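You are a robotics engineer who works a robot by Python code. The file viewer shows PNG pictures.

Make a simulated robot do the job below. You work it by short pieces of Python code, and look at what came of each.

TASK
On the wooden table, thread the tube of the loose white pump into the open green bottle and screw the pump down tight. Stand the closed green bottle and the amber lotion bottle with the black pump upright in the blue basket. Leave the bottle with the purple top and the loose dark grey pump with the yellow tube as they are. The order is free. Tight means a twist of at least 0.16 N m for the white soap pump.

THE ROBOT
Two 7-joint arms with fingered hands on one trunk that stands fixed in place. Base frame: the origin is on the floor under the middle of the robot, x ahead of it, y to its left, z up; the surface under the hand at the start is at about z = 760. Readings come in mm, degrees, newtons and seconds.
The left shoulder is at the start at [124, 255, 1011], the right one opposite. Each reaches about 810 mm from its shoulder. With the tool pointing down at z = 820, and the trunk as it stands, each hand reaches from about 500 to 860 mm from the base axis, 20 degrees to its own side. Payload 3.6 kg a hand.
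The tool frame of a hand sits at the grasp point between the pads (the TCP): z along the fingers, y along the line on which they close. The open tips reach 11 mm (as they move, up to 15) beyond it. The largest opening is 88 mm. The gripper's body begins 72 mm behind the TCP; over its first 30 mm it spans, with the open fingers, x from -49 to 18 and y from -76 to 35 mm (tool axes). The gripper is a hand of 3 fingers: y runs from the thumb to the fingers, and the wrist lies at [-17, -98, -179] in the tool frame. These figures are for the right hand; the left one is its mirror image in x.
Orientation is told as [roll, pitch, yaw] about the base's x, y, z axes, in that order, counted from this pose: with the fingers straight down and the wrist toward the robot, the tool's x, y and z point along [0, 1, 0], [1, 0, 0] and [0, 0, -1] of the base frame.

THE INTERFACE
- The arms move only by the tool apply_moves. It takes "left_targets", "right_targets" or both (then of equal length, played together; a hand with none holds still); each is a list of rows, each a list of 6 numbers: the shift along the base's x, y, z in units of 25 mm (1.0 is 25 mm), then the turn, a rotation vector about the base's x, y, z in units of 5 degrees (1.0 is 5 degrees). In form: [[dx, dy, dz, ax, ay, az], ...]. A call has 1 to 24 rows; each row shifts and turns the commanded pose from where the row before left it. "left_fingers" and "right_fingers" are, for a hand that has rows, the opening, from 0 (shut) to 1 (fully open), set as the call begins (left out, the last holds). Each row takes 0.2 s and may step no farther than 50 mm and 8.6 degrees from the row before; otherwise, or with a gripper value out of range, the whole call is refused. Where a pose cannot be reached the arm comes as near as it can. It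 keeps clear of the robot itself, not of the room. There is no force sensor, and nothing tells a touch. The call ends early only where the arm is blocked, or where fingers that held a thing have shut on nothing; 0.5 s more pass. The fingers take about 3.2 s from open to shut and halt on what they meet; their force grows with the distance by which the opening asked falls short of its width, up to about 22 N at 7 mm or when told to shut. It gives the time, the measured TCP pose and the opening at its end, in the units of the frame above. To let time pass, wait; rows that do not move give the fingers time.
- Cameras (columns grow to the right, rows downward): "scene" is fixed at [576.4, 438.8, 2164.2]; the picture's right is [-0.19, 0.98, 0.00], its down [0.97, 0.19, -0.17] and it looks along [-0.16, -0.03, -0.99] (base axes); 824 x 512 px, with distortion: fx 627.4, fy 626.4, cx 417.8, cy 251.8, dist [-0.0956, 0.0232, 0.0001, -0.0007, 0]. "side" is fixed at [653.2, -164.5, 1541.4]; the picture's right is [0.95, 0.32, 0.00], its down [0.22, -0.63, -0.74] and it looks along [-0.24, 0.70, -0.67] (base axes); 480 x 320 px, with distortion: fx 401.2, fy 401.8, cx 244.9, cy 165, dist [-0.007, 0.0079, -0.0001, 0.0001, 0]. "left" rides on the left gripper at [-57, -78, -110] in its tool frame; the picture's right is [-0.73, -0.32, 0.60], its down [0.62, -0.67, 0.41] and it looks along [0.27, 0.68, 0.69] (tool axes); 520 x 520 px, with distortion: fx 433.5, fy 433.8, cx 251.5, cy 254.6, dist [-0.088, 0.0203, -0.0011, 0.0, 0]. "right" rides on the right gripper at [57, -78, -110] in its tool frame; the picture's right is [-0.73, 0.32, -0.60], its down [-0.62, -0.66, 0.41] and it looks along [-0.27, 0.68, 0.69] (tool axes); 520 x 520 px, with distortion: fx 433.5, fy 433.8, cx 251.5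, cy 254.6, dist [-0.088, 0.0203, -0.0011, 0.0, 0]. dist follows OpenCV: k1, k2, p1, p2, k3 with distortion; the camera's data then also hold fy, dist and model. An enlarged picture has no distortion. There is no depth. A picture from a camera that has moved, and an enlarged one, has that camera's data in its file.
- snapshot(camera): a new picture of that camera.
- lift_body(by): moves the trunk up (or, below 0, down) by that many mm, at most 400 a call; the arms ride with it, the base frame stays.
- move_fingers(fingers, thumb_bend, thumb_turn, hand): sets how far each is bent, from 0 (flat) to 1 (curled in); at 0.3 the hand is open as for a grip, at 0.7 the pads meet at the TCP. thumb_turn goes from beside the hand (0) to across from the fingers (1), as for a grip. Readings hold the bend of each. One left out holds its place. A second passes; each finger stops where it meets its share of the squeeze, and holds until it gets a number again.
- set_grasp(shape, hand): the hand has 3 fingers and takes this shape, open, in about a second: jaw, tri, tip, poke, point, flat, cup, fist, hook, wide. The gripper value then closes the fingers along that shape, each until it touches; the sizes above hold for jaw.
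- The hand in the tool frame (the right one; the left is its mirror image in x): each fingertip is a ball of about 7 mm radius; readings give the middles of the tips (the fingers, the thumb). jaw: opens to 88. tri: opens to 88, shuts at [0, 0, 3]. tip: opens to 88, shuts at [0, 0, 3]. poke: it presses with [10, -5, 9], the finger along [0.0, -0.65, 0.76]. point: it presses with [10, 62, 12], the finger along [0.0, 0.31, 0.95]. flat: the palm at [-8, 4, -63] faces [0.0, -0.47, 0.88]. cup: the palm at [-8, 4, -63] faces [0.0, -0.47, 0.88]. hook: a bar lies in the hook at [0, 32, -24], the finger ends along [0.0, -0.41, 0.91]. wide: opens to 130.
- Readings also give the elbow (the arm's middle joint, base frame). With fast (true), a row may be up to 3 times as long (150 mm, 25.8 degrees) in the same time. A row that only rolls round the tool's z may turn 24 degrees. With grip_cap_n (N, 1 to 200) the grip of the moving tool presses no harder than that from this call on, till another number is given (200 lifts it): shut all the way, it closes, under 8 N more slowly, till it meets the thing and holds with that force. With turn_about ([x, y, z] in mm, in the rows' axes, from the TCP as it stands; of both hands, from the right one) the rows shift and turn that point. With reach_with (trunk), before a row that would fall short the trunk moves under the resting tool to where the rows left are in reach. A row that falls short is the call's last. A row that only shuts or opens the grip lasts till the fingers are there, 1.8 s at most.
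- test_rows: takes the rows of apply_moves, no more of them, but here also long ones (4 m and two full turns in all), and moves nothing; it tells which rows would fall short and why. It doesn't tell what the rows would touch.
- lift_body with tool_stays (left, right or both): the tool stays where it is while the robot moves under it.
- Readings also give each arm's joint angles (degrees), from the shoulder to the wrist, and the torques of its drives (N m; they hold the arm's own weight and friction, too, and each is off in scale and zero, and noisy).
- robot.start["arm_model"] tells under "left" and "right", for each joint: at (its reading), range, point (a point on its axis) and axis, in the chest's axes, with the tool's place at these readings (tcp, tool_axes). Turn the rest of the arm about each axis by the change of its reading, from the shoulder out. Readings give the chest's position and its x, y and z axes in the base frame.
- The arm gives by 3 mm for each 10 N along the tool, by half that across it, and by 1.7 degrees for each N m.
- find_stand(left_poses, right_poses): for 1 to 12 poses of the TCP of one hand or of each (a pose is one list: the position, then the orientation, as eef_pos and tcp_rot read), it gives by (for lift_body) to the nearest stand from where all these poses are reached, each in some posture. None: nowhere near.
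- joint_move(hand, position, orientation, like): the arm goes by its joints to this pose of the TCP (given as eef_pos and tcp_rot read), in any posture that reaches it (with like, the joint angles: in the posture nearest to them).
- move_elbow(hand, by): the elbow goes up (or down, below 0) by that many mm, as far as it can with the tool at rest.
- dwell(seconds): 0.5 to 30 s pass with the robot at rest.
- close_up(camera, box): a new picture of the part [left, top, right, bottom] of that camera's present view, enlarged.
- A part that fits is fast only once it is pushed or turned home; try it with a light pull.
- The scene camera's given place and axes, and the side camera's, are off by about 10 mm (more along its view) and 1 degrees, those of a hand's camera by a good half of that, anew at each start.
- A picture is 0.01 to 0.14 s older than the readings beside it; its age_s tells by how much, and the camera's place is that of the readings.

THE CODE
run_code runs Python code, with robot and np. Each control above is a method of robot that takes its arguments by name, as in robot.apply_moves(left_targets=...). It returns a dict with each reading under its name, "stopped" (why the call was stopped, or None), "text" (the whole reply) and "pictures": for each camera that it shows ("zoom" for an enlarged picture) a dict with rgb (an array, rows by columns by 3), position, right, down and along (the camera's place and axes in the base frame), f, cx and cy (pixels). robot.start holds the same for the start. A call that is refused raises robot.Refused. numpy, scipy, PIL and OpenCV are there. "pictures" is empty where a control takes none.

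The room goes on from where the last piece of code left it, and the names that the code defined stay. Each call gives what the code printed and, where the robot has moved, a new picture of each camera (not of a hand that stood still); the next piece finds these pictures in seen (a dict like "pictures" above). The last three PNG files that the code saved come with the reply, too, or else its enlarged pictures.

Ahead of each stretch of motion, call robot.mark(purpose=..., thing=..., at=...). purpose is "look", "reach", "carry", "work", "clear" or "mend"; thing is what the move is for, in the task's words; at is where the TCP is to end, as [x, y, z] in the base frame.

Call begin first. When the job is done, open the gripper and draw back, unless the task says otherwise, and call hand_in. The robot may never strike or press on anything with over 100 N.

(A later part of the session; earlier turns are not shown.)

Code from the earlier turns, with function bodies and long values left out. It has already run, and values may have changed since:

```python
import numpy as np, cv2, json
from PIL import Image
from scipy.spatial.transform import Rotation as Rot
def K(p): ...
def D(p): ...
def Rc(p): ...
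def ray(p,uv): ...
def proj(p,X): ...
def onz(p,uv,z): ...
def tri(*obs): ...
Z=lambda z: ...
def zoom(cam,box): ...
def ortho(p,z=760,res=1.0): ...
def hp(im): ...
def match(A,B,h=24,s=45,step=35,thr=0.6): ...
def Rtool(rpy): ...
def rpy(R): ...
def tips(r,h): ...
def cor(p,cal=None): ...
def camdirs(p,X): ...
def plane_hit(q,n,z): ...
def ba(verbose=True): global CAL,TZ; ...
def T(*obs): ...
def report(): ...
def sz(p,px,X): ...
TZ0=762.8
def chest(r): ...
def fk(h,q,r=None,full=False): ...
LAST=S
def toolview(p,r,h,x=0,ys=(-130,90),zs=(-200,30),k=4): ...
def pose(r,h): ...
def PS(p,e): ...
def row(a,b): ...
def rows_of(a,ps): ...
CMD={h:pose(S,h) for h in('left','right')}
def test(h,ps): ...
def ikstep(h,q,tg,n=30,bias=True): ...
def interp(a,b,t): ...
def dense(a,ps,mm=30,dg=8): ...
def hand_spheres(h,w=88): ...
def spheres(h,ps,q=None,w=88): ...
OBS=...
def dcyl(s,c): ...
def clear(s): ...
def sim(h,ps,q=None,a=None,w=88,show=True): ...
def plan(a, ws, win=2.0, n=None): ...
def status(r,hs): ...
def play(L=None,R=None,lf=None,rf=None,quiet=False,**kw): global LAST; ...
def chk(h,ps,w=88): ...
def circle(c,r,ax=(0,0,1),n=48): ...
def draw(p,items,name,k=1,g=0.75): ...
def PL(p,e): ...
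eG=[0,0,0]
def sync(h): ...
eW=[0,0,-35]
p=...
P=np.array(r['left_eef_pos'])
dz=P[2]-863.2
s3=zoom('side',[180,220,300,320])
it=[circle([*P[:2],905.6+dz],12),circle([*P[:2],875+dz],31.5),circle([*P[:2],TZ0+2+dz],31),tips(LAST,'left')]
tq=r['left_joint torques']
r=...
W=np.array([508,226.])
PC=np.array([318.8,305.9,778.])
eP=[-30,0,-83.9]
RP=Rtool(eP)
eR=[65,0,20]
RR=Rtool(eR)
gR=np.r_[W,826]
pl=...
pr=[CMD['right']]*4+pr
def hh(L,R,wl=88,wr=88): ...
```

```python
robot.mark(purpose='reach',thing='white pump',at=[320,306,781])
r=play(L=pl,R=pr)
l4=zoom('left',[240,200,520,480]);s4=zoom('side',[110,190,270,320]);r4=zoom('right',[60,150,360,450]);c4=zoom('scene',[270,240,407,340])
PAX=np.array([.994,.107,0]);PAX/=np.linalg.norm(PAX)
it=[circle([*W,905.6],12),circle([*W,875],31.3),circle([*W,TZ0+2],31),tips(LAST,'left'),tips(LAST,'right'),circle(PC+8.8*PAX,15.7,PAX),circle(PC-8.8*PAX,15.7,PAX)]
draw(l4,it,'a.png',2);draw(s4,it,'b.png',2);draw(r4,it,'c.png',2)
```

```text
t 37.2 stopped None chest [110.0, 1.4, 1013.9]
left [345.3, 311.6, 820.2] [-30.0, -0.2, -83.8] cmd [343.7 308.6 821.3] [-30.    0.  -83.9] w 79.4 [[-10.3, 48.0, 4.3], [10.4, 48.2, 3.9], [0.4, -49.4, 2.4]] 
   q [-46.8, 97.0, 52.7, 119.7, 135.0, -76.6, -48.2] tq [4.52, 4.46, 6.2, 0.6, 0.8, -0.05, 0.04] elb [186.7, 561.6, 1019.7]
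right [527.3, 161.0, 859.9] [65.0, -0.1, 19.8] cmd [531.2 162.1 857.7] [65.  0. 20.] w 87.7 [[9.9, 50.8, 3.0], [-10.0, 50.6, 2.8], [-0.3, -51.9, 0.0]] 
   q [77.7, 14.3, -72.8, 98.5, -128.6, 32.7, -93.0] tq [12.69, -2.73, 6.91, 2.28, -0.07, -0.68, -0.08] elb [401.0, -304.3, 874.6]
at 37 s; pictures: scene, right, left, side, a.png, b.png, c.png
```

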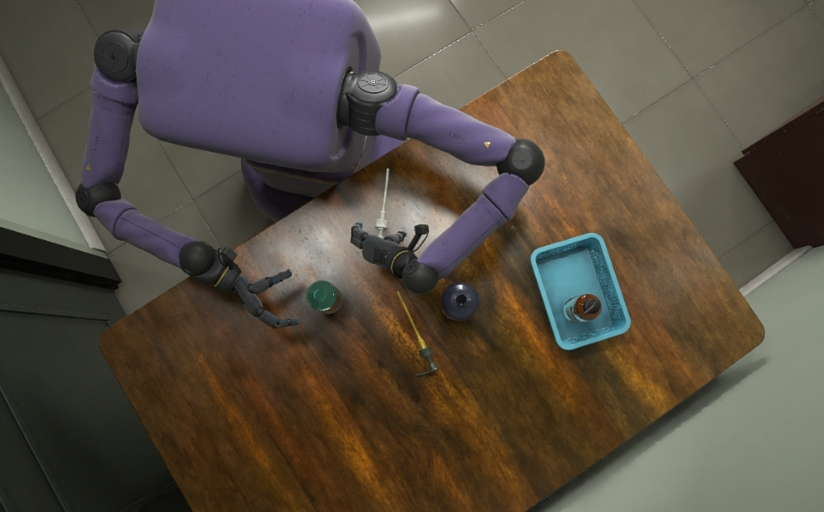

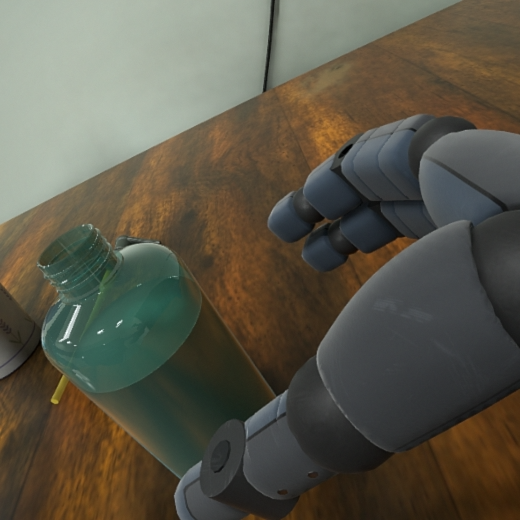

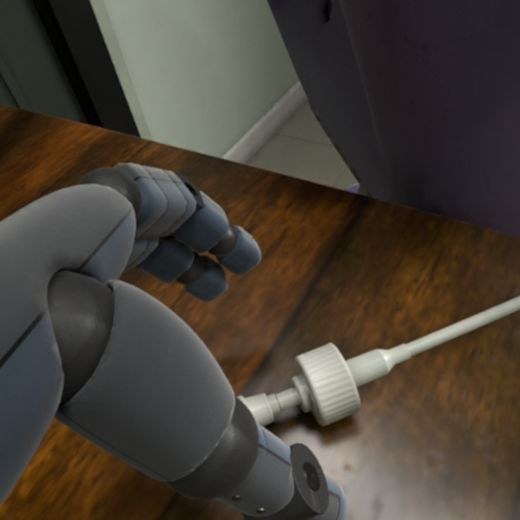

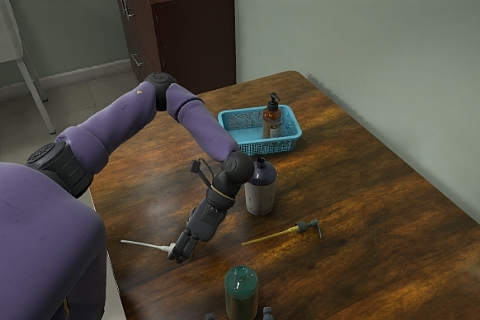

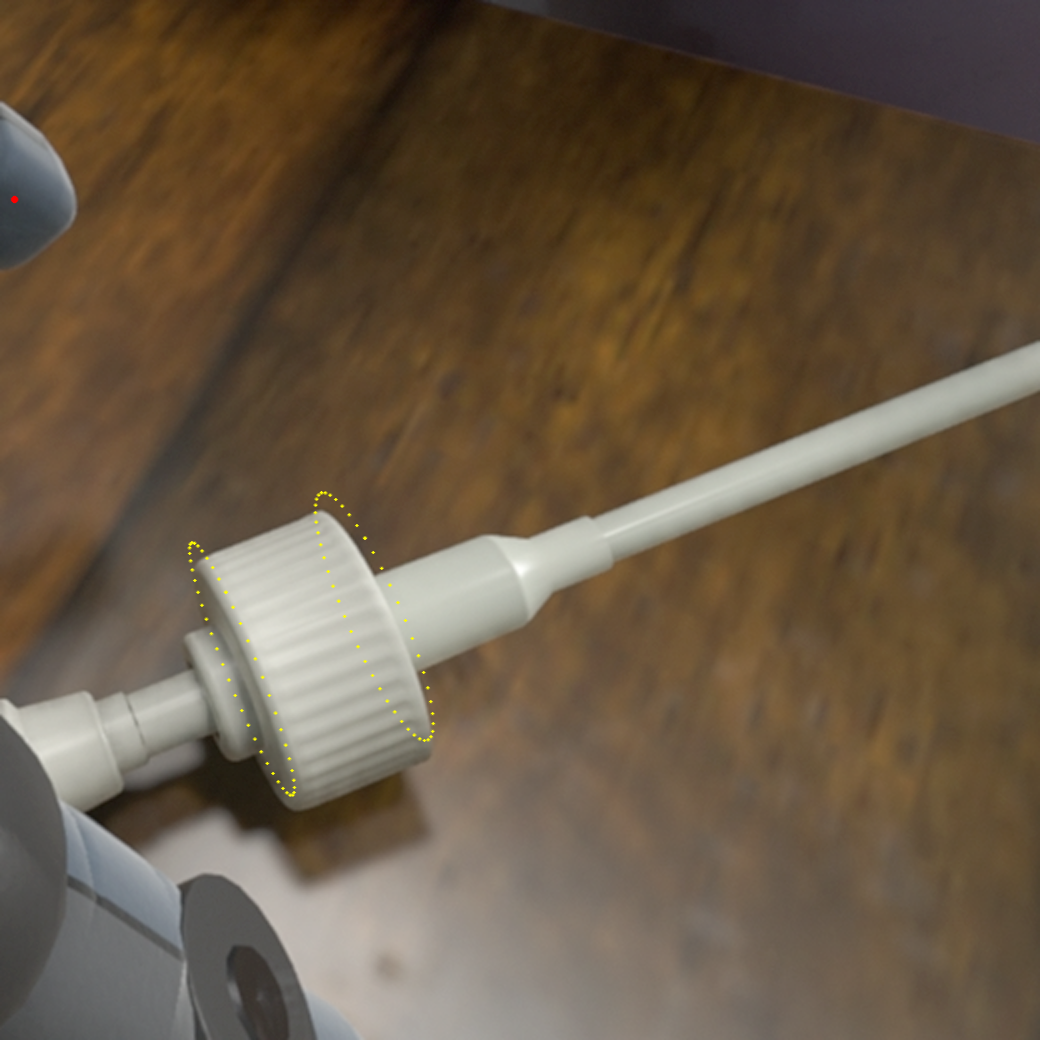

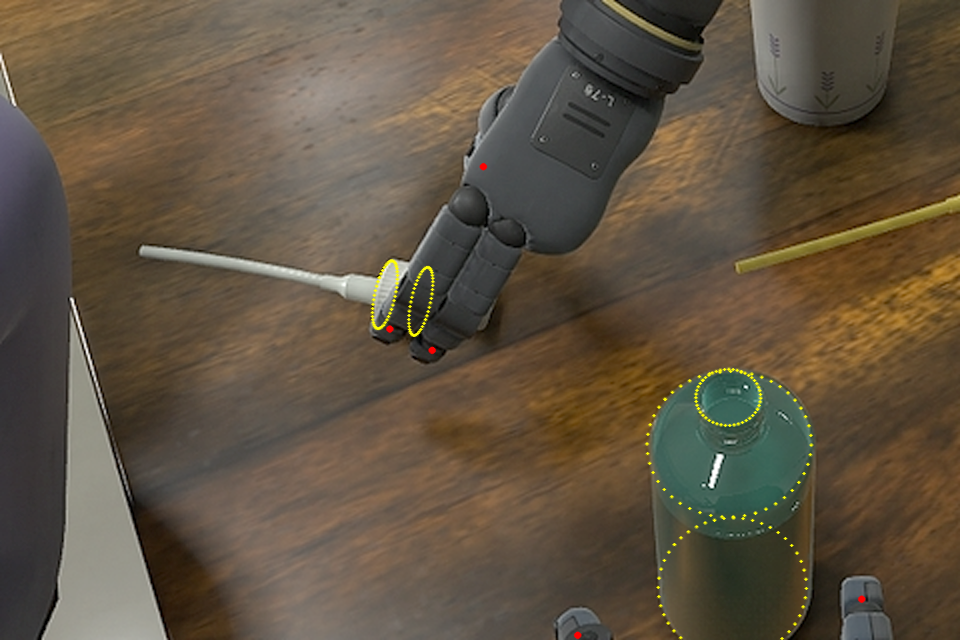

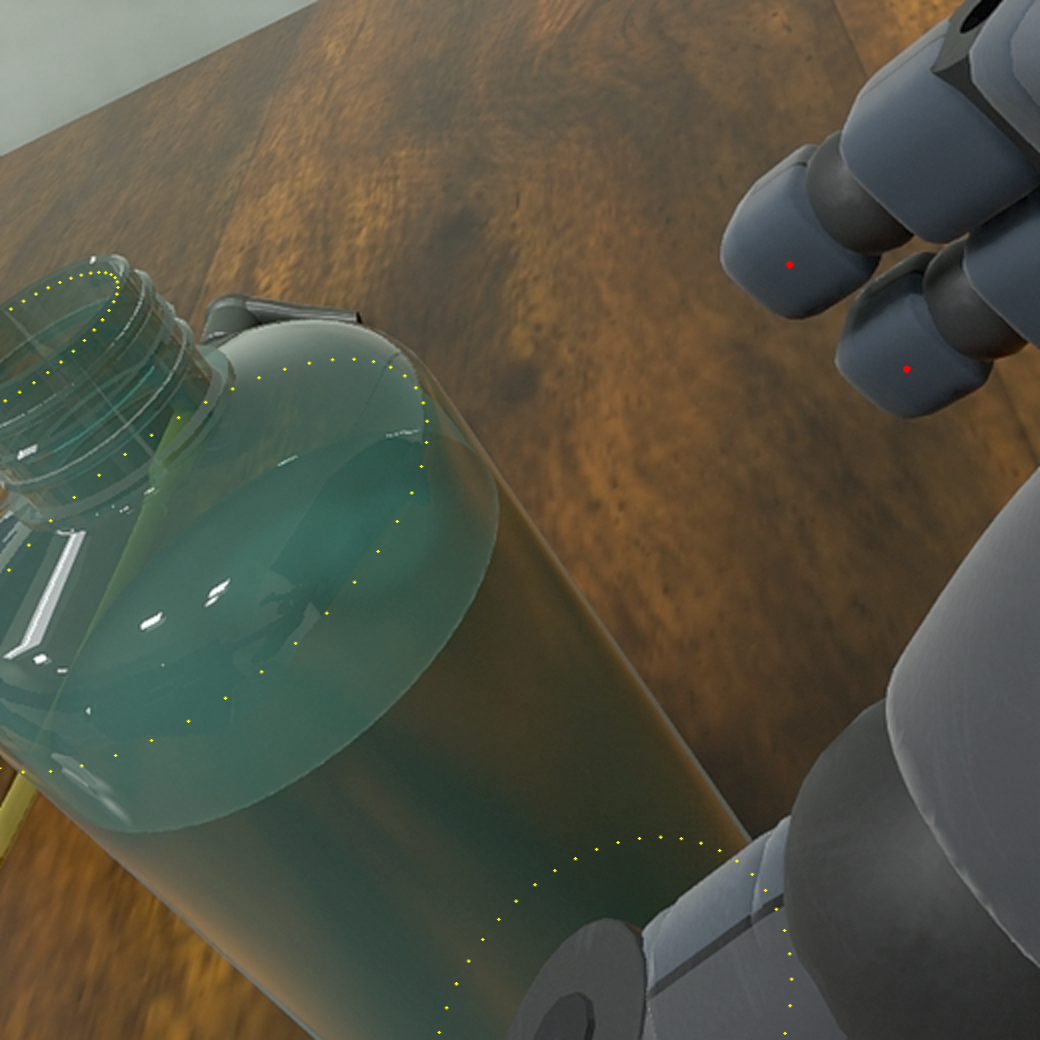

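```python
W=np.array([509.3,225.7])
CMD['left']=(np.array([344.8,309.8,820.8]),RP);CMD['right']=(np.array([527,161,859.3]),RR)
gP=PC-2.5*RP[:,2]+[0,.3,1.2];gR=np.r_[W,826]-1*RR[:,2]
pl=plan(CMD['left'],[((gP,RP),11,8)]);pr=plan(CMD['right'],[((gR,RR),16,8)])
r=play(L=pl,R=pr,lf=0.55)
l5=zoom('left',[200,200,480,480]);s5=zoom('side',[130,205,230,285]);c5=zoom('scene',[280,190,450,340])
it=[circle([*W,905.6],12),circle([*W,875],31.3),tips(LAST,'left'),tips(LAST,'right'),circle(PC+8.8*PAX,15.7,PAX),circle(PC-8.8*PAX,15.7,PAX)]
draw(l5,it,'a.png',2);draw(s5,it,'b.png',2);draw(c5,it,'c.png',2)
print((tips(LAST,'left')-PC)@np.array([PAX,np.cross([0,0,1],PAX),[0,0,1]]).T)
```

```text
t 38.8 stopped None chest [109.9, 1.7, 1013.9]
left [318.5, 306.1, 779.7] [-30.0, -0.2, -83.8] cmd [320.  306.3 781.4] [-30.    0.  -83.9] w 47.6 [[-9.9, 32.1, 3.5], [9.5, 32.1, 3.0], [-0.1, -32.1, 3.7]] 
   q [-50.1, 94.4, 48.3, 123.8, 129.9, -70.9, -50.2] tq [4.1, 3.09, 5.9, 0.84, 0.72, -0.03, 0.01] elb [175.9, 566.1, 1011.2]
right [512.1, 224.1, 826.2] [65.0, -0.1, 19.9] cmd [509.6 224.8 826.4] [65.  0. 20.] w 87.7 [[9.9, 50.8, 3.0], [-10.0, 50.6, 2.8], [-0.3, -51.9, 0.0]] 
   q [72.9, 3.2, -74.0, 89.6, -138.3, 31.9, -90.8] tq [12.41, -5.17, 6.45, 2.83, -0.08, -0.64, -0.04] elb [390.8, -242.4, 845.0]
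[[-10.57 -31.87   3.73]
 [  6.48 -31.89  -5.54]
 [ -2.24  32.32  -1.57]]
at 39 s; pictures: scene, right, left, side, a.png, b.png, c.png
```

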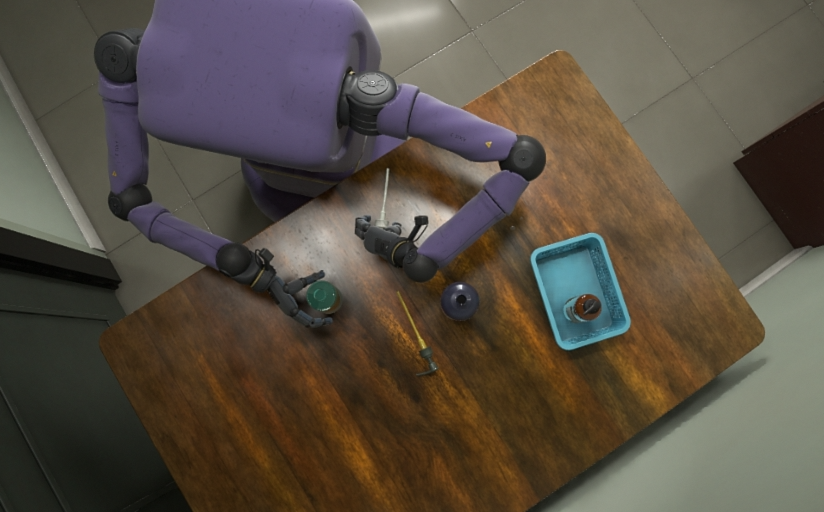

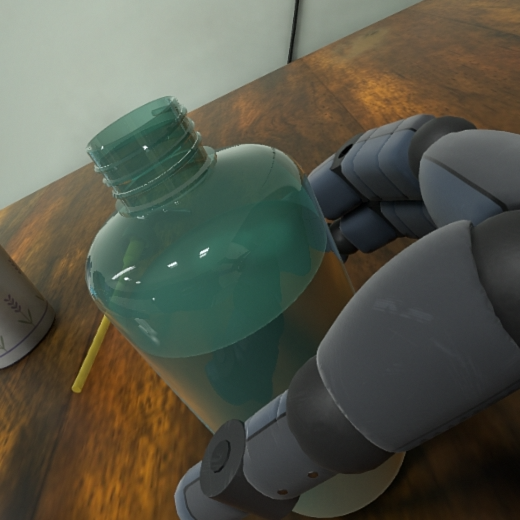

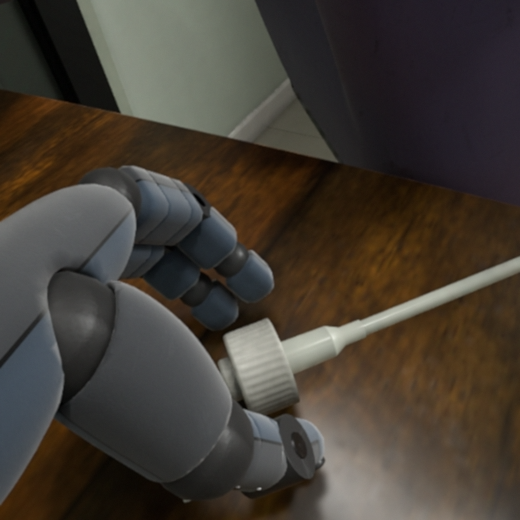

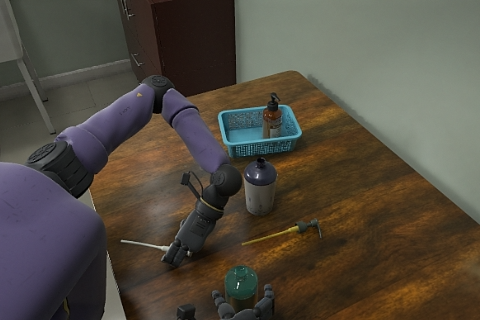

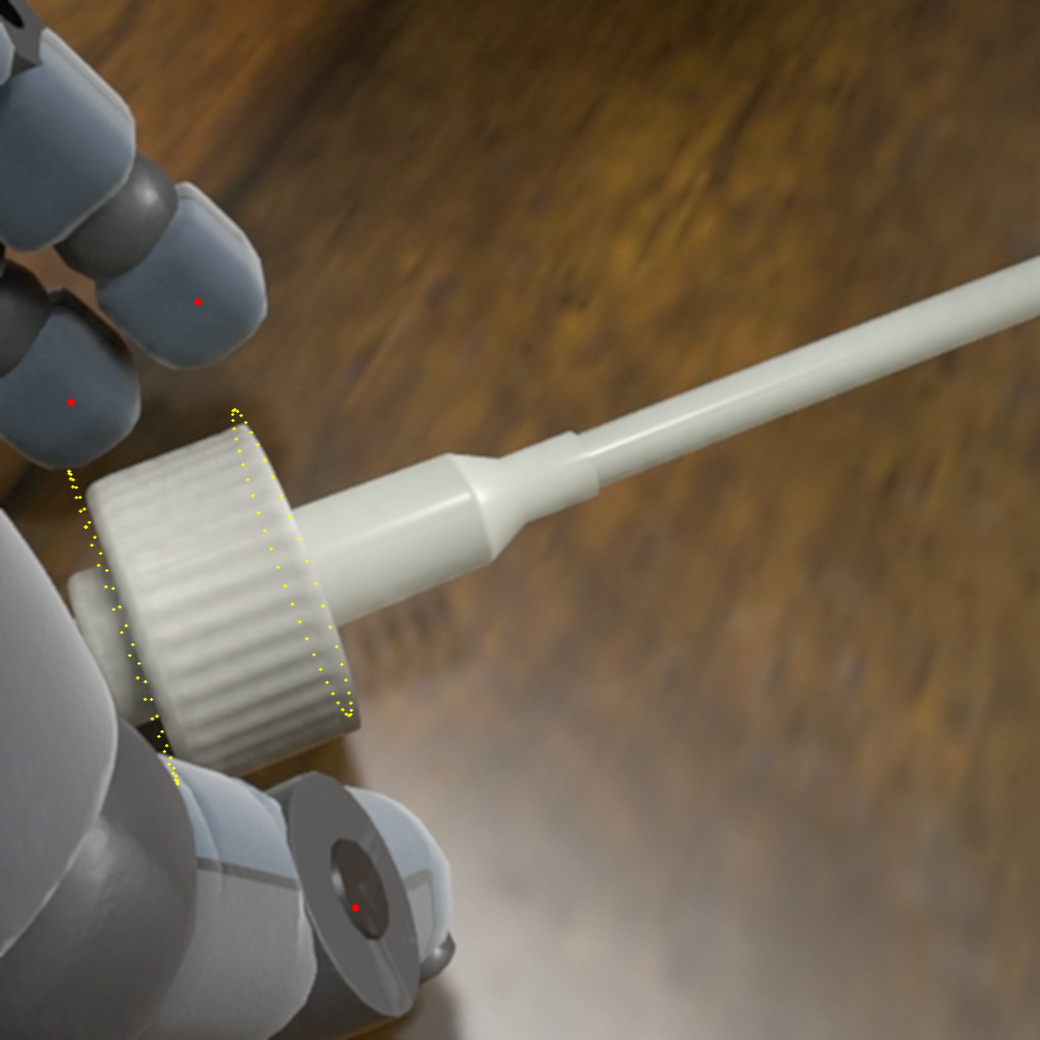

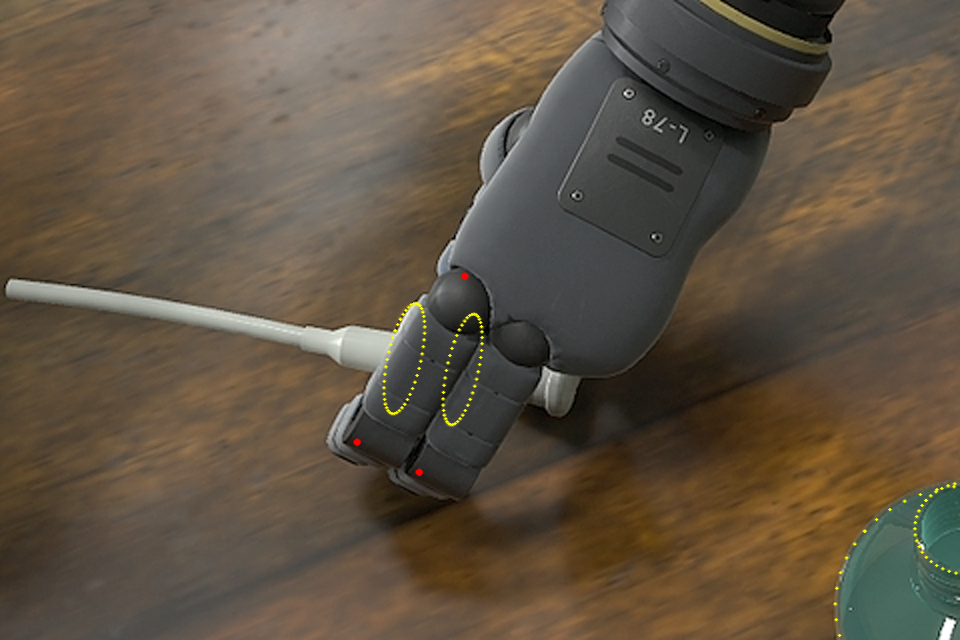

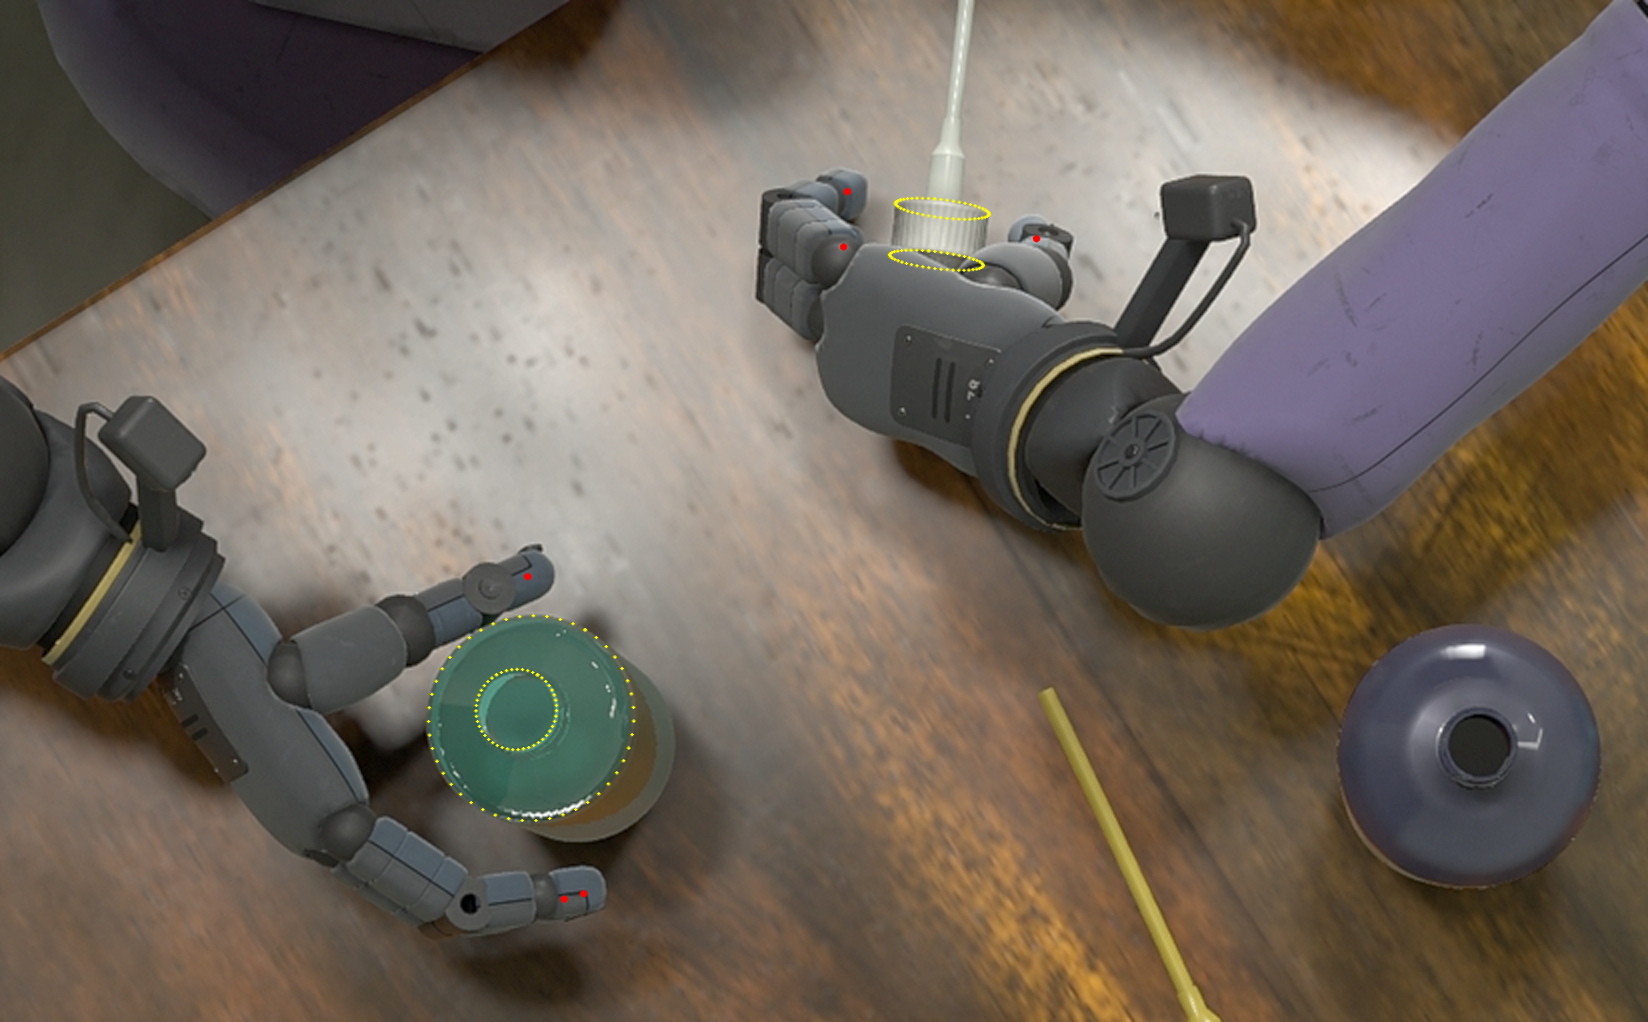

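```python
n0=zoom('right',[70,80,230,240])
r=play(L=[CMD['left']],R=[CMD['right']],lf=0.0,rf=0.0)
l5=zoom('left',[200,200,480,480]);n1=zoom('right',[70,80,230,240]);c5=zoom('scene',[280,160,450,340])
it=[circle([*W,905.6],12),circle([*W,875],31.3),tips(LAST,'left'),tips(LAST,'right'),circle(PC+8.8*PAX,15.7,PAX),circle(PC-8.8*PAX,15.7,PAX)]
draw(l5,it,'a.png',2);draw(n1,it,'b.png',2);draw(c5,it,'c.png',2)
print((tips(LAST,'left')-PC)@np.array([PAX,np.cross([0,0,1],PAX),[0,0,1]]).T)
```

```text
t 41.7 stopped None chest [109.9, 1.7, 1013.9]
left [318.6, 306.2, 780.0] [-30.0, -0.2, -83.8] cmd [320.  306.3 781.4] [-30.    0.  -83.9] w 20.1 [[-9.9, 15.9, 2.7], [9.9, 16.5, 2.5], [-1.7, -22.1, 2.7]] 
   q [-50.1, 94.4, 48.3, 123.8, 129.9, -71.0, -50.2] tq [4.26, 3.07, 5.76, 0.95, 0.67, -0.07, 0.03] elb [175.9, 566.1, 1011.2]
right [512.2, 223.9, 826.2] [65.0, -0.2, 19.8] cmd [509.6 224.8 826.4] [65.  0. 20.] w 54.4 [[9.0, 34.6, 3.2], [-10.5, 34.4, 3.0], [0.4, -36.9, 2.4]] 
   q [72.9, 3.2, -74.0, 89.6, -138.4, 32.0, -90.7] tq [12.93, -4.79, 6.39, 2.54, -0.01, -0.79, -0.07] elb [390.8, -242.4, 845.0]
[[-10.07 -15.58   4.67]
 [  7.17 -16.2   -5.06]
 [ -3.01  22.41   0.43]]
at 42 s; pictures: scene, right, left, side, a.png, b.png, c.png
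```

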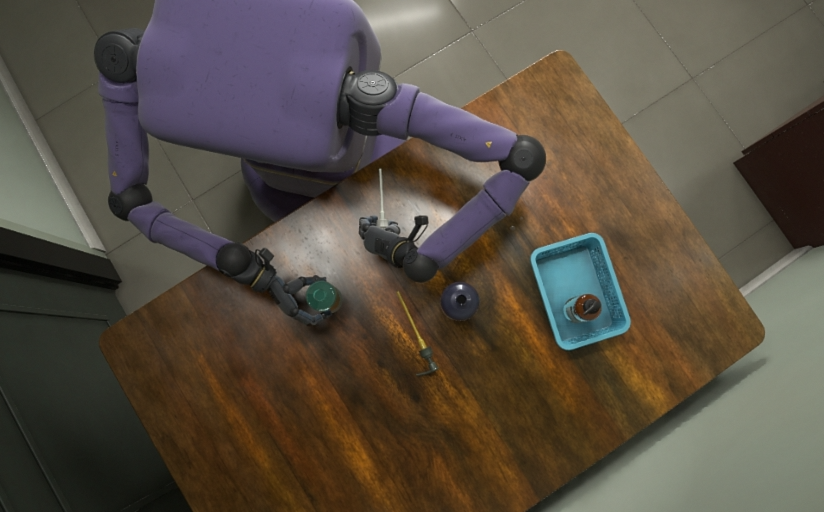

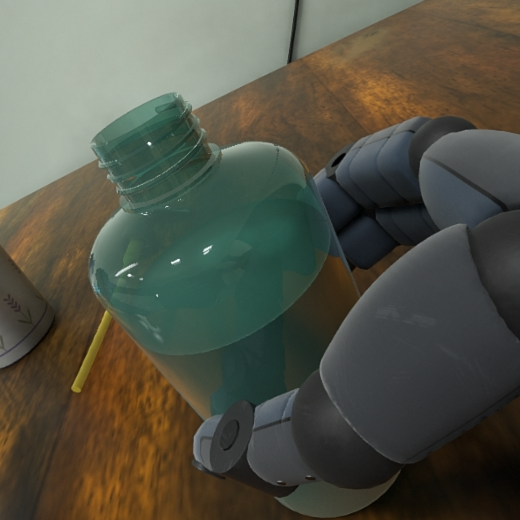

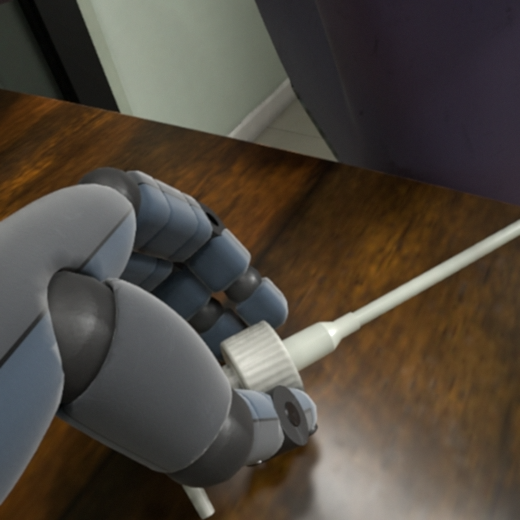

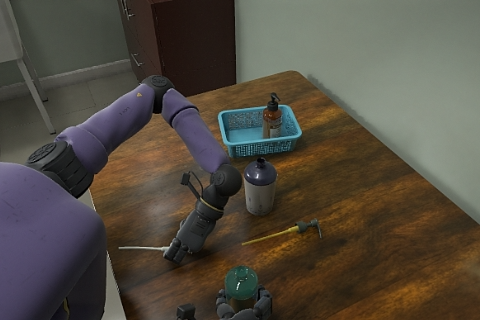

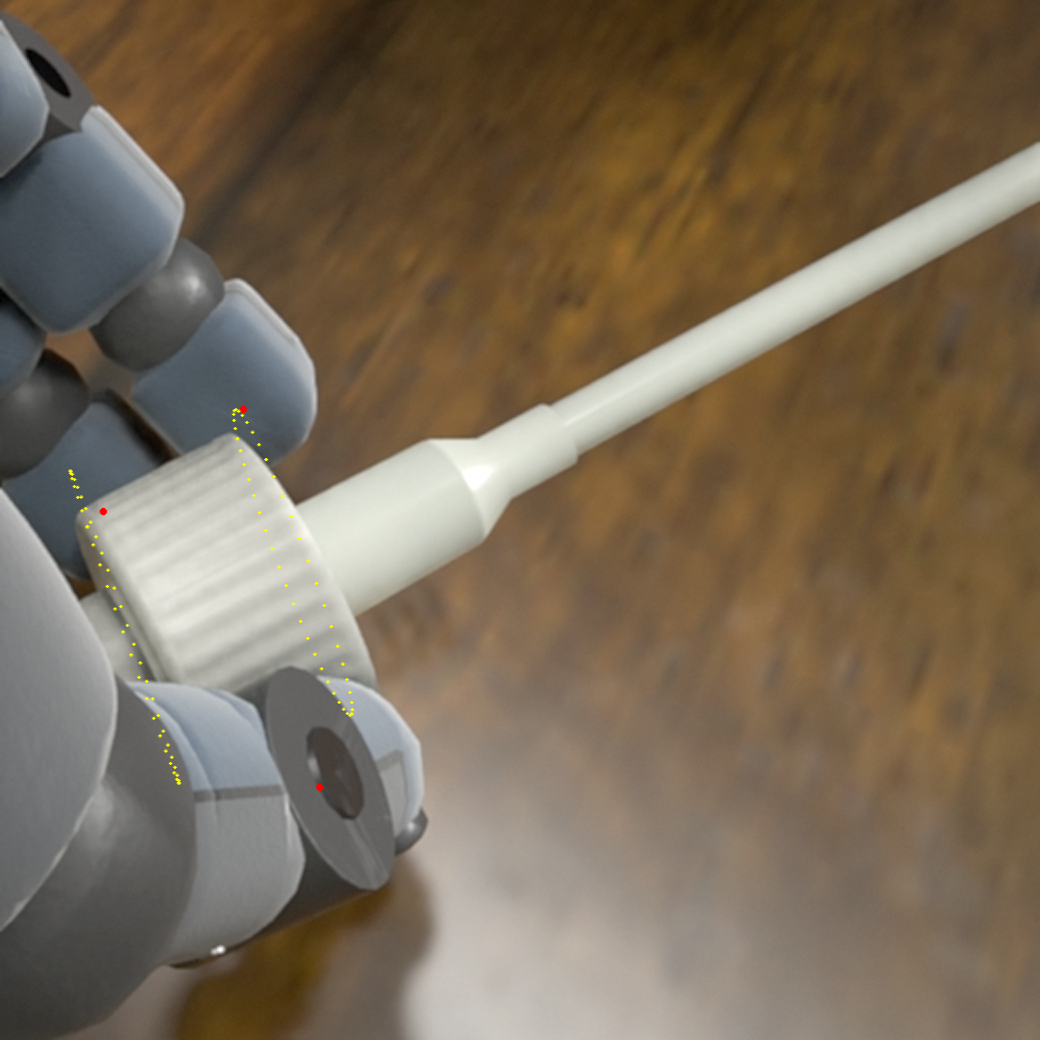

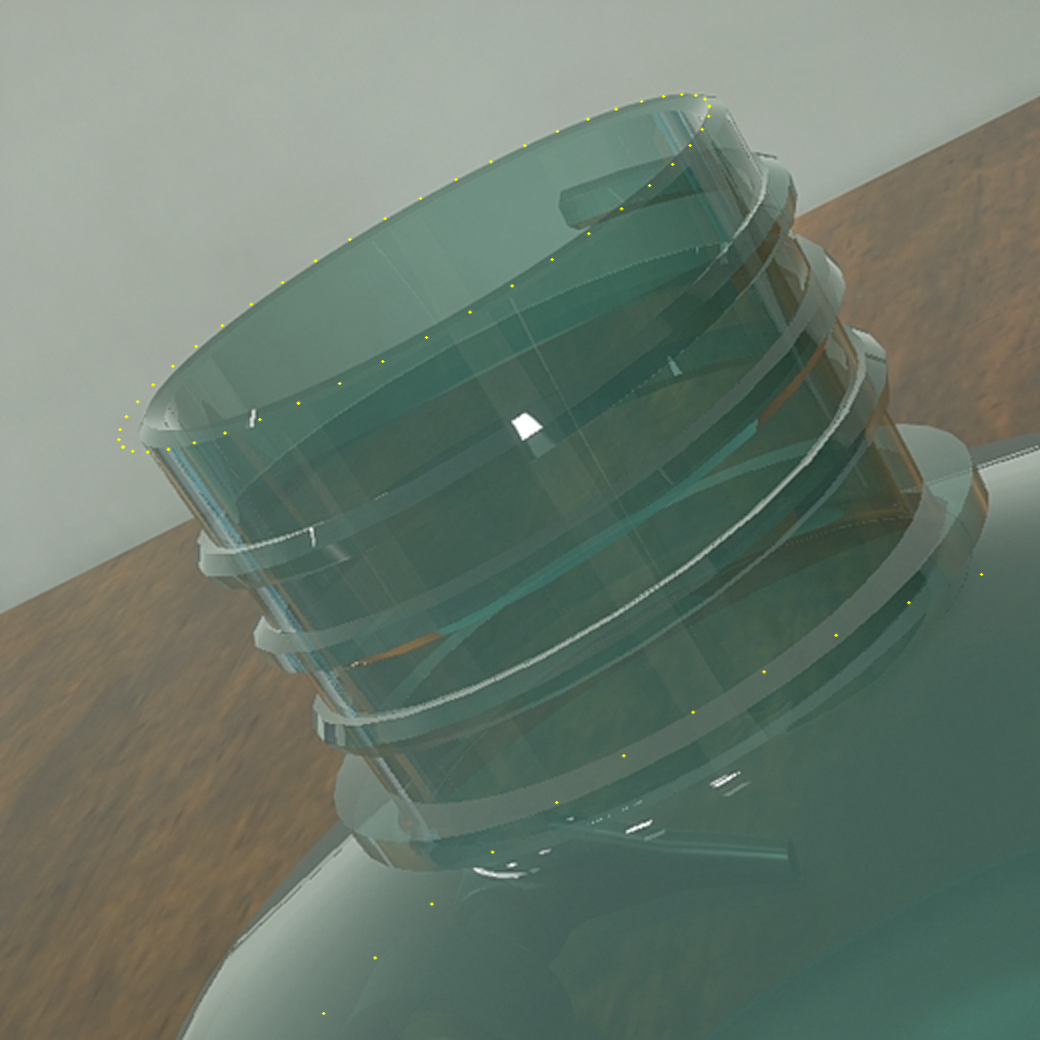

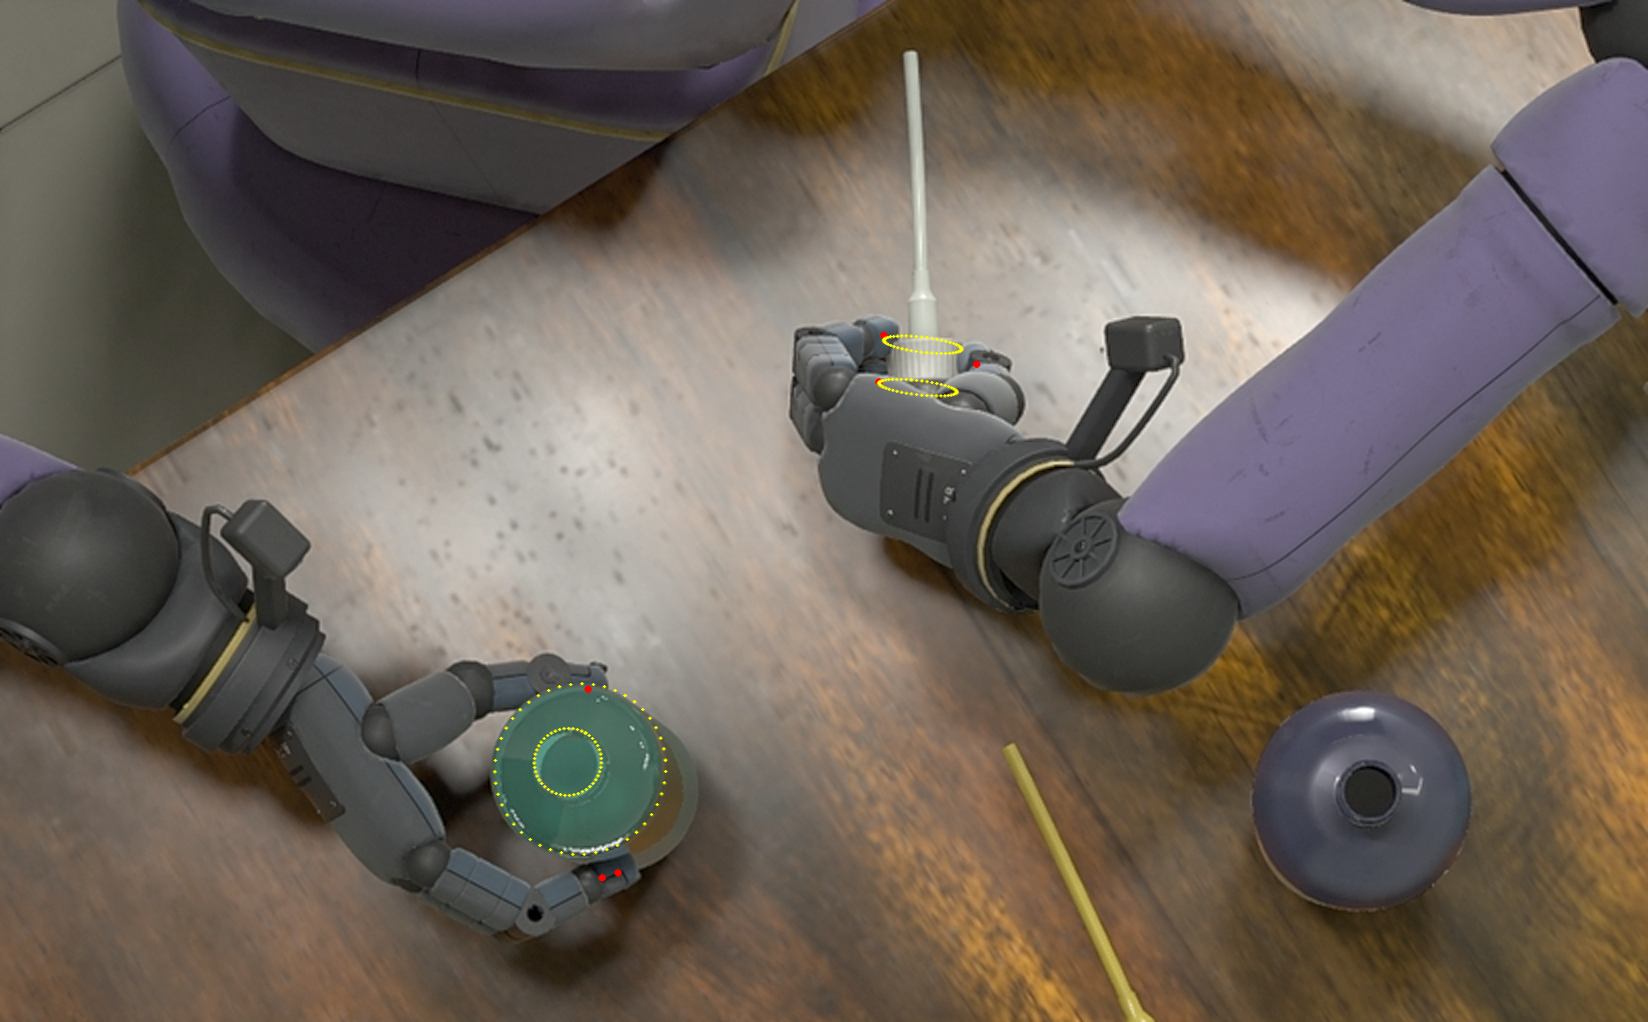

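```python
w3=zoom('scene',[315,160,452,245]);w4=zoom('side',[112,222,192,275]);w5=zoom('left',[210,180,520,490])
```

```text
at 42 s; pictures: 133_zoom.png, 134_zoom.png, 135_zoom.png
```

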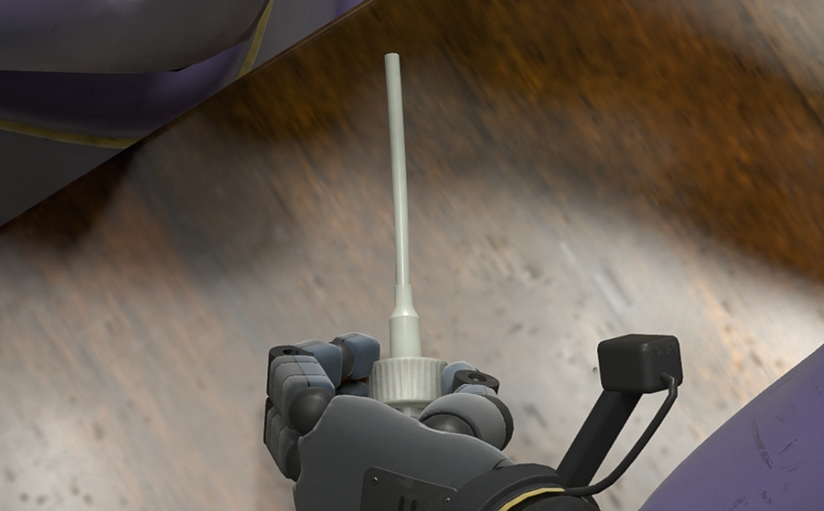

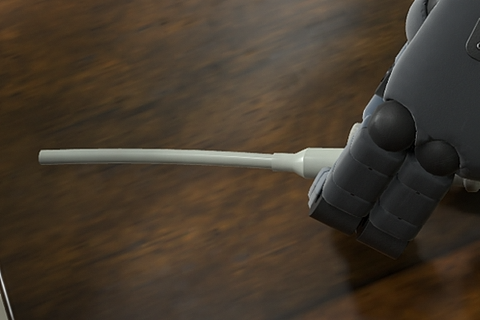

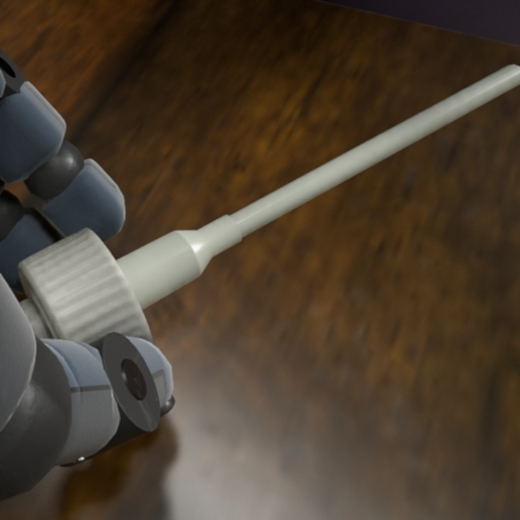

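```python
tip,e1=T((w3,(392,54)),(w4,(40,157)));sock,e2=T((w3,(403,285)),(w4,(273,161)));hou,e3=T((w3,(404,317)),(w4,(302,163)))
print(tip,e1,sock,e2,hou,e3,proj(cor(w5),[tip,sock,hou]))
d=(sock-tip)/np.linalg.norm(sock-tip)
d0=np.array([280.04,301.79,778.18])-[188.68,291.21,776.52];d0/=np.linalg.norm(d0)
def rot_between(a,b):
    v=np.cross(a,b);return Rot.from_rotvec(v/np.linalg.norm(v)*np.arctan2(np.linalg.norm(v),np.dot(a,b))).as_matrix()
ax=rot_between(d0,d)@PAX;cc=sock+39*ax;print(ax,cc)
Pm=np.array([319.2,305.9,780.6]);CMD['left']=(Pm,RP)
AXT=RP.T@ax;CCT=RP.T@(cc-Pm);TIPT=RP.T@(tip-Pm);print(AXT,CCT,TIPT)
def Rup(yaw):
    R=Rtool([60,0,yaw]);return rot_between(R@AXT,np.array([0,0,1.]))@R
def at_collar(c,yaw): R=Rup(yaw);return np.array(c,float)-R@CCT,R
W=np.array([510.,226.]);OBS['green']=[(*W,32,TZ0,885),(*W,13,TZ0,906)]
for y0 in (-95,-105,-115):
    top=at_collar([*W,1060],y0)
    mid=interp((np.array([345,300,850.]),RP),top,.5);mid=(np.array([420,270,1000.]),mid[1])
    ws=[(Pm+[3,0,40],RP),mid,(top[0]+[-25,10,8],top[1]),top,at_collar([*W,910],y0),at_collar([*W,908],-140),at_collar([*W,908],-170),at_collar([*W,908],-185)]
    print(y0,test('left',ws)['text'].split('\n')[0]);sim('left',ws,w=30)
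    print(hh(dense(CMD['left'],ws),[CMD['right']],30,58))
```

```text
[192.06 273.75 774.02] [0.0, 0.0] [280.56 297.98 778.17] [0.0, 0.0] [292.05 300.84 778.06] [0.6, 0.6] [[514.28  70.72]
 [228.26 223.22]
 [184.62 246.79]]
[0.97 0.26 0.03] [318.25 307.97 779.23]
[ 0.84 -0.15 -0.52] [ 0.05 -2.16  1.55] [-109.16   18.45   70.62]
-95 every row is in reach
[322. 306. 821.] [-30.  -0. -84.] q [-45.  94.  51. 124. 133. -76. -46.] err 0.0 elb [ 172.  565. 1015.] {'purple': 40, 'table': 20}
[ 420.  270. 1000.] [ 14.   2. -91.] q [-25. 104.  71. 124. 130. -73. -47.] err 0.0 elb [ 199.  551. 1081.] {}
[ 483.  234. 1068.] [ 58.   9. -95.] q [-22. 104.  75. 133. 105. -51. -55.] err 0.0 elb [ 195.  550. 1087.] {}
[ 508.  224. 1060.] [ 58.   9. -95.] q [-25. 108.  73. 130. 102. -47. -55.] err 0.0 elb [ 212.  543. 1098.] {}
[508. 224. 910.] [ 58.   9. -95.] q [-41. 102.  60. 141.  66. -32. -41.] err 0.0 elb [ 208.  555. 1046.] {'green': 0}
[507. 226. 908.] [  58.    9. -140.] q [ -50.  107.   66.  114.  150.  -53. -147.] err 0.0 elb [ 235.  546. 1046.] {'green': 0}
[508. 227. 908.] [  58.    9. -170.] q [ -59.  120.   72.   93.  157.  -84. -169.] err 0.0 elb [ 303.  510. 1050.] {'green': 0}
[508. 228. 908.] [ 58.   9. 175.] q [ -59.  127.   76.   88.  156.  -96. -169.] err 36.8 elb [ 329.  488. 1058.] {'green': 0}
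[100, 104, 108, 115, 114, 113, 111, 113, 117, 116, 115, 115, 117, 121, 126, 117, 96, 76, 59, 45, 39, 36, 38, 38, 39, 39, 40, 41, 42, 44, 45, 47, 48, 47]
-105 left hand would fall short: row 8 (row 8: joint 1, 7 at its end (1 is at the shoulder); short by 1.0 mm and 3.0 degrees; another posture of the arm reaches the last pose; with reach_with the robot looks for a place from which the rows are in reach)
[322. 306. 821.] [-30.  -0. -84.] q [-45.  94.  51. 124. 133. -76. -46.] err 0.0 elb [ 172.  565. 1015.] {'purple': 40, 'table': 20}
[ 420.  270. 1000.] [ 15.   0. -96.] q [-26. 104.  71. 122. 134. -73. -54.] err 0.0 elb [ 199.  552. 1078.] {}
[ 483.  234. 1068.] [  58.    9. -105.] q [-25. 103.  76. 128. 118. -50. -75.] err 0.0 elb [ 193.  553. 1078.] {}
[ 508.  224. 1060.] [  58.    9. -105.] q [-28. 106.  75. 126. 117. -47. -76.] err 0.0 elb [ 211.  546. 1088.] {}
[508. 224. 910.] [  58.    9. -105.] q [-42. 100.  61. 136.  92. -28. -74.] err 0.0 elb [ 200.  558. 1040.] {'green': 0}
[507. 226. 908.] [  58.    9. -140.] q [ -51.  107.   66.  114.  150.  -53. -147.] err 0.0 elb [ 235.  546. 1045.] {'green': 0}
[508. 227. 908.] [  58.    9. -170.] q [ -59.  120.   72.   93.  157.  -84. -169.] err 0.0 elb [ 303.  510. 1049.] {'green': 0}
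[508. 228. 908.] [ 58.   9. 175.] q [ -59.  127.   76.   88.  156.  -96. -169.] err 36.8 elb [ 329.  488. 1058.] {'green': 0}
[100, 104, 108, 115, 114, 115, 113, 114, 117, 116, 116, 116, 118, 121, 127, 119, 99, 80, 63, 51, 45, 38, 38, 39, 40, 40, 41, 42, 44, 45, 47, 48, 47]
-115 every row is in reach
[322. 306. 821.] [-30.  -0. -84.] q [-45.  94.  51. 124. 133. -76. -46.] err 0.0 elb [ 172.  565. 1015.] {'purple': 40, 'table': 20}
[ 420.  270. 1000.] [  15.   -2. -101.] q [-27. 104.  71. 120. 138. -74. -60.] err 0.0 elb [ 201.  551. 1077.] {}
[ 483.  235. 1068.] [  58.    9. -115.] q [-28. 103.  77. 123. 131. -53. -93.] err 0.0 elb [ 197.  553. 1074.] {}
[ 508.  225. 1060.] [  58.    9. -115.] q [-31. 106.  76. 120. 131. -50. -95.] err 0.0 elb [ 215.  546. 1084.] {}
[508. 225. 910.] [  58.    9. -115.] q [ -46.  100.   64.  130.  118.  -32. -104.] err 0.0 elb [ 202.  558. 1036.] {'green': 0}
[507. 226. 908.] [  58.    9. -140.] q [ -50.  107.   66.  114.  150.  -53. -147.] err 0.0 elb [ 235.  546. 1045.] {'green': 0}
[508. 227. 908.] [  58.    9. -170.] q [ -59.  120.   72.   93.  157.  -84. -169.] err 0.0 elb [ 303.  510. 1049.] {'green': 0}
[508. 228. 908.] [ 58.   9. 175.] q [ -59.  127.   76.   88.  156.  -96. -169.] err 36.8 elb [ 329.  488. 1058.] {'green': 0}
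[100, 104, 108, 116, 115, 116, 115, 115, 117, 116, 118, 118, 120, 123, 127, 120, 101, 84, 70, 58, 50, 39, 39, 40, 41, 41, 42, 44, 45, 47, 48, 47]
at 42 s; pictures: scene, side
```

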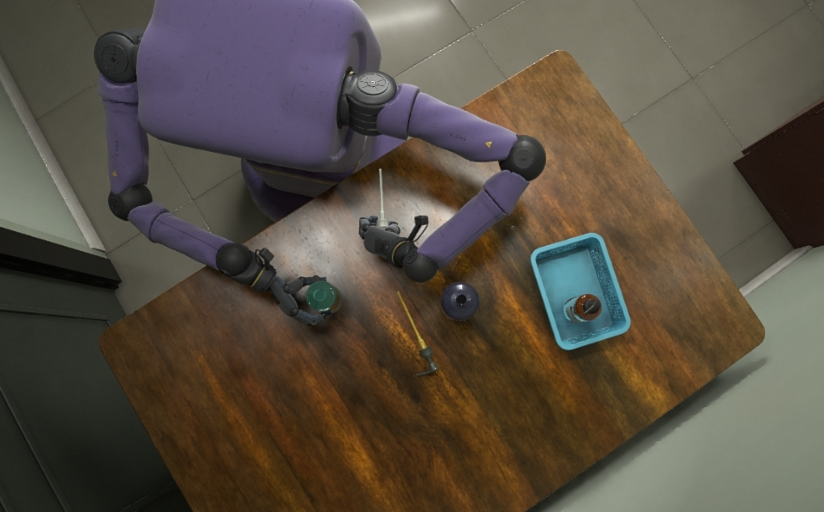

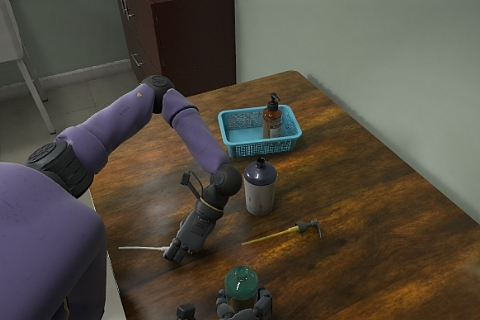

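```python
top=at_collar([*W,1052],-95)
robot.mark(purpose='carry',thing='white pump',at=[float(v) for v in top[0]])
r=play(L=plan(CMD['left'],[((Pm+[6,0,32],RP),12,8)]))
w6=zoom('left',[210,180,520,490])
Image.fromarray(np.hstack([w5['rgb'],w6['rgb']])).save('a.png')
```

```text
t 43.0 stopped None chest [109.9, 1.7, 1013.9]
left [325.1, 304.9, 814.0] [-29.8, -0.2, -83.7] cmd [325.2 305.9 812.6] [-30.    0.  -83.9] w 20.8 [[-9.9, 15.9, 2.7], [9.9, 16.5, 2.5], [-1.0, -22.9, 1.1]] 
   q [-45.7, 93.9, 50.7, 124.2, 132.5, -75.3, -46.5] tq [4.37, 4.8, 6.0, 0.38, 0.83, -0.06, 0.04] elb [172.7, 562.5, 1015.2]
at 43 s; pictures: scene, left, side, a.png
```

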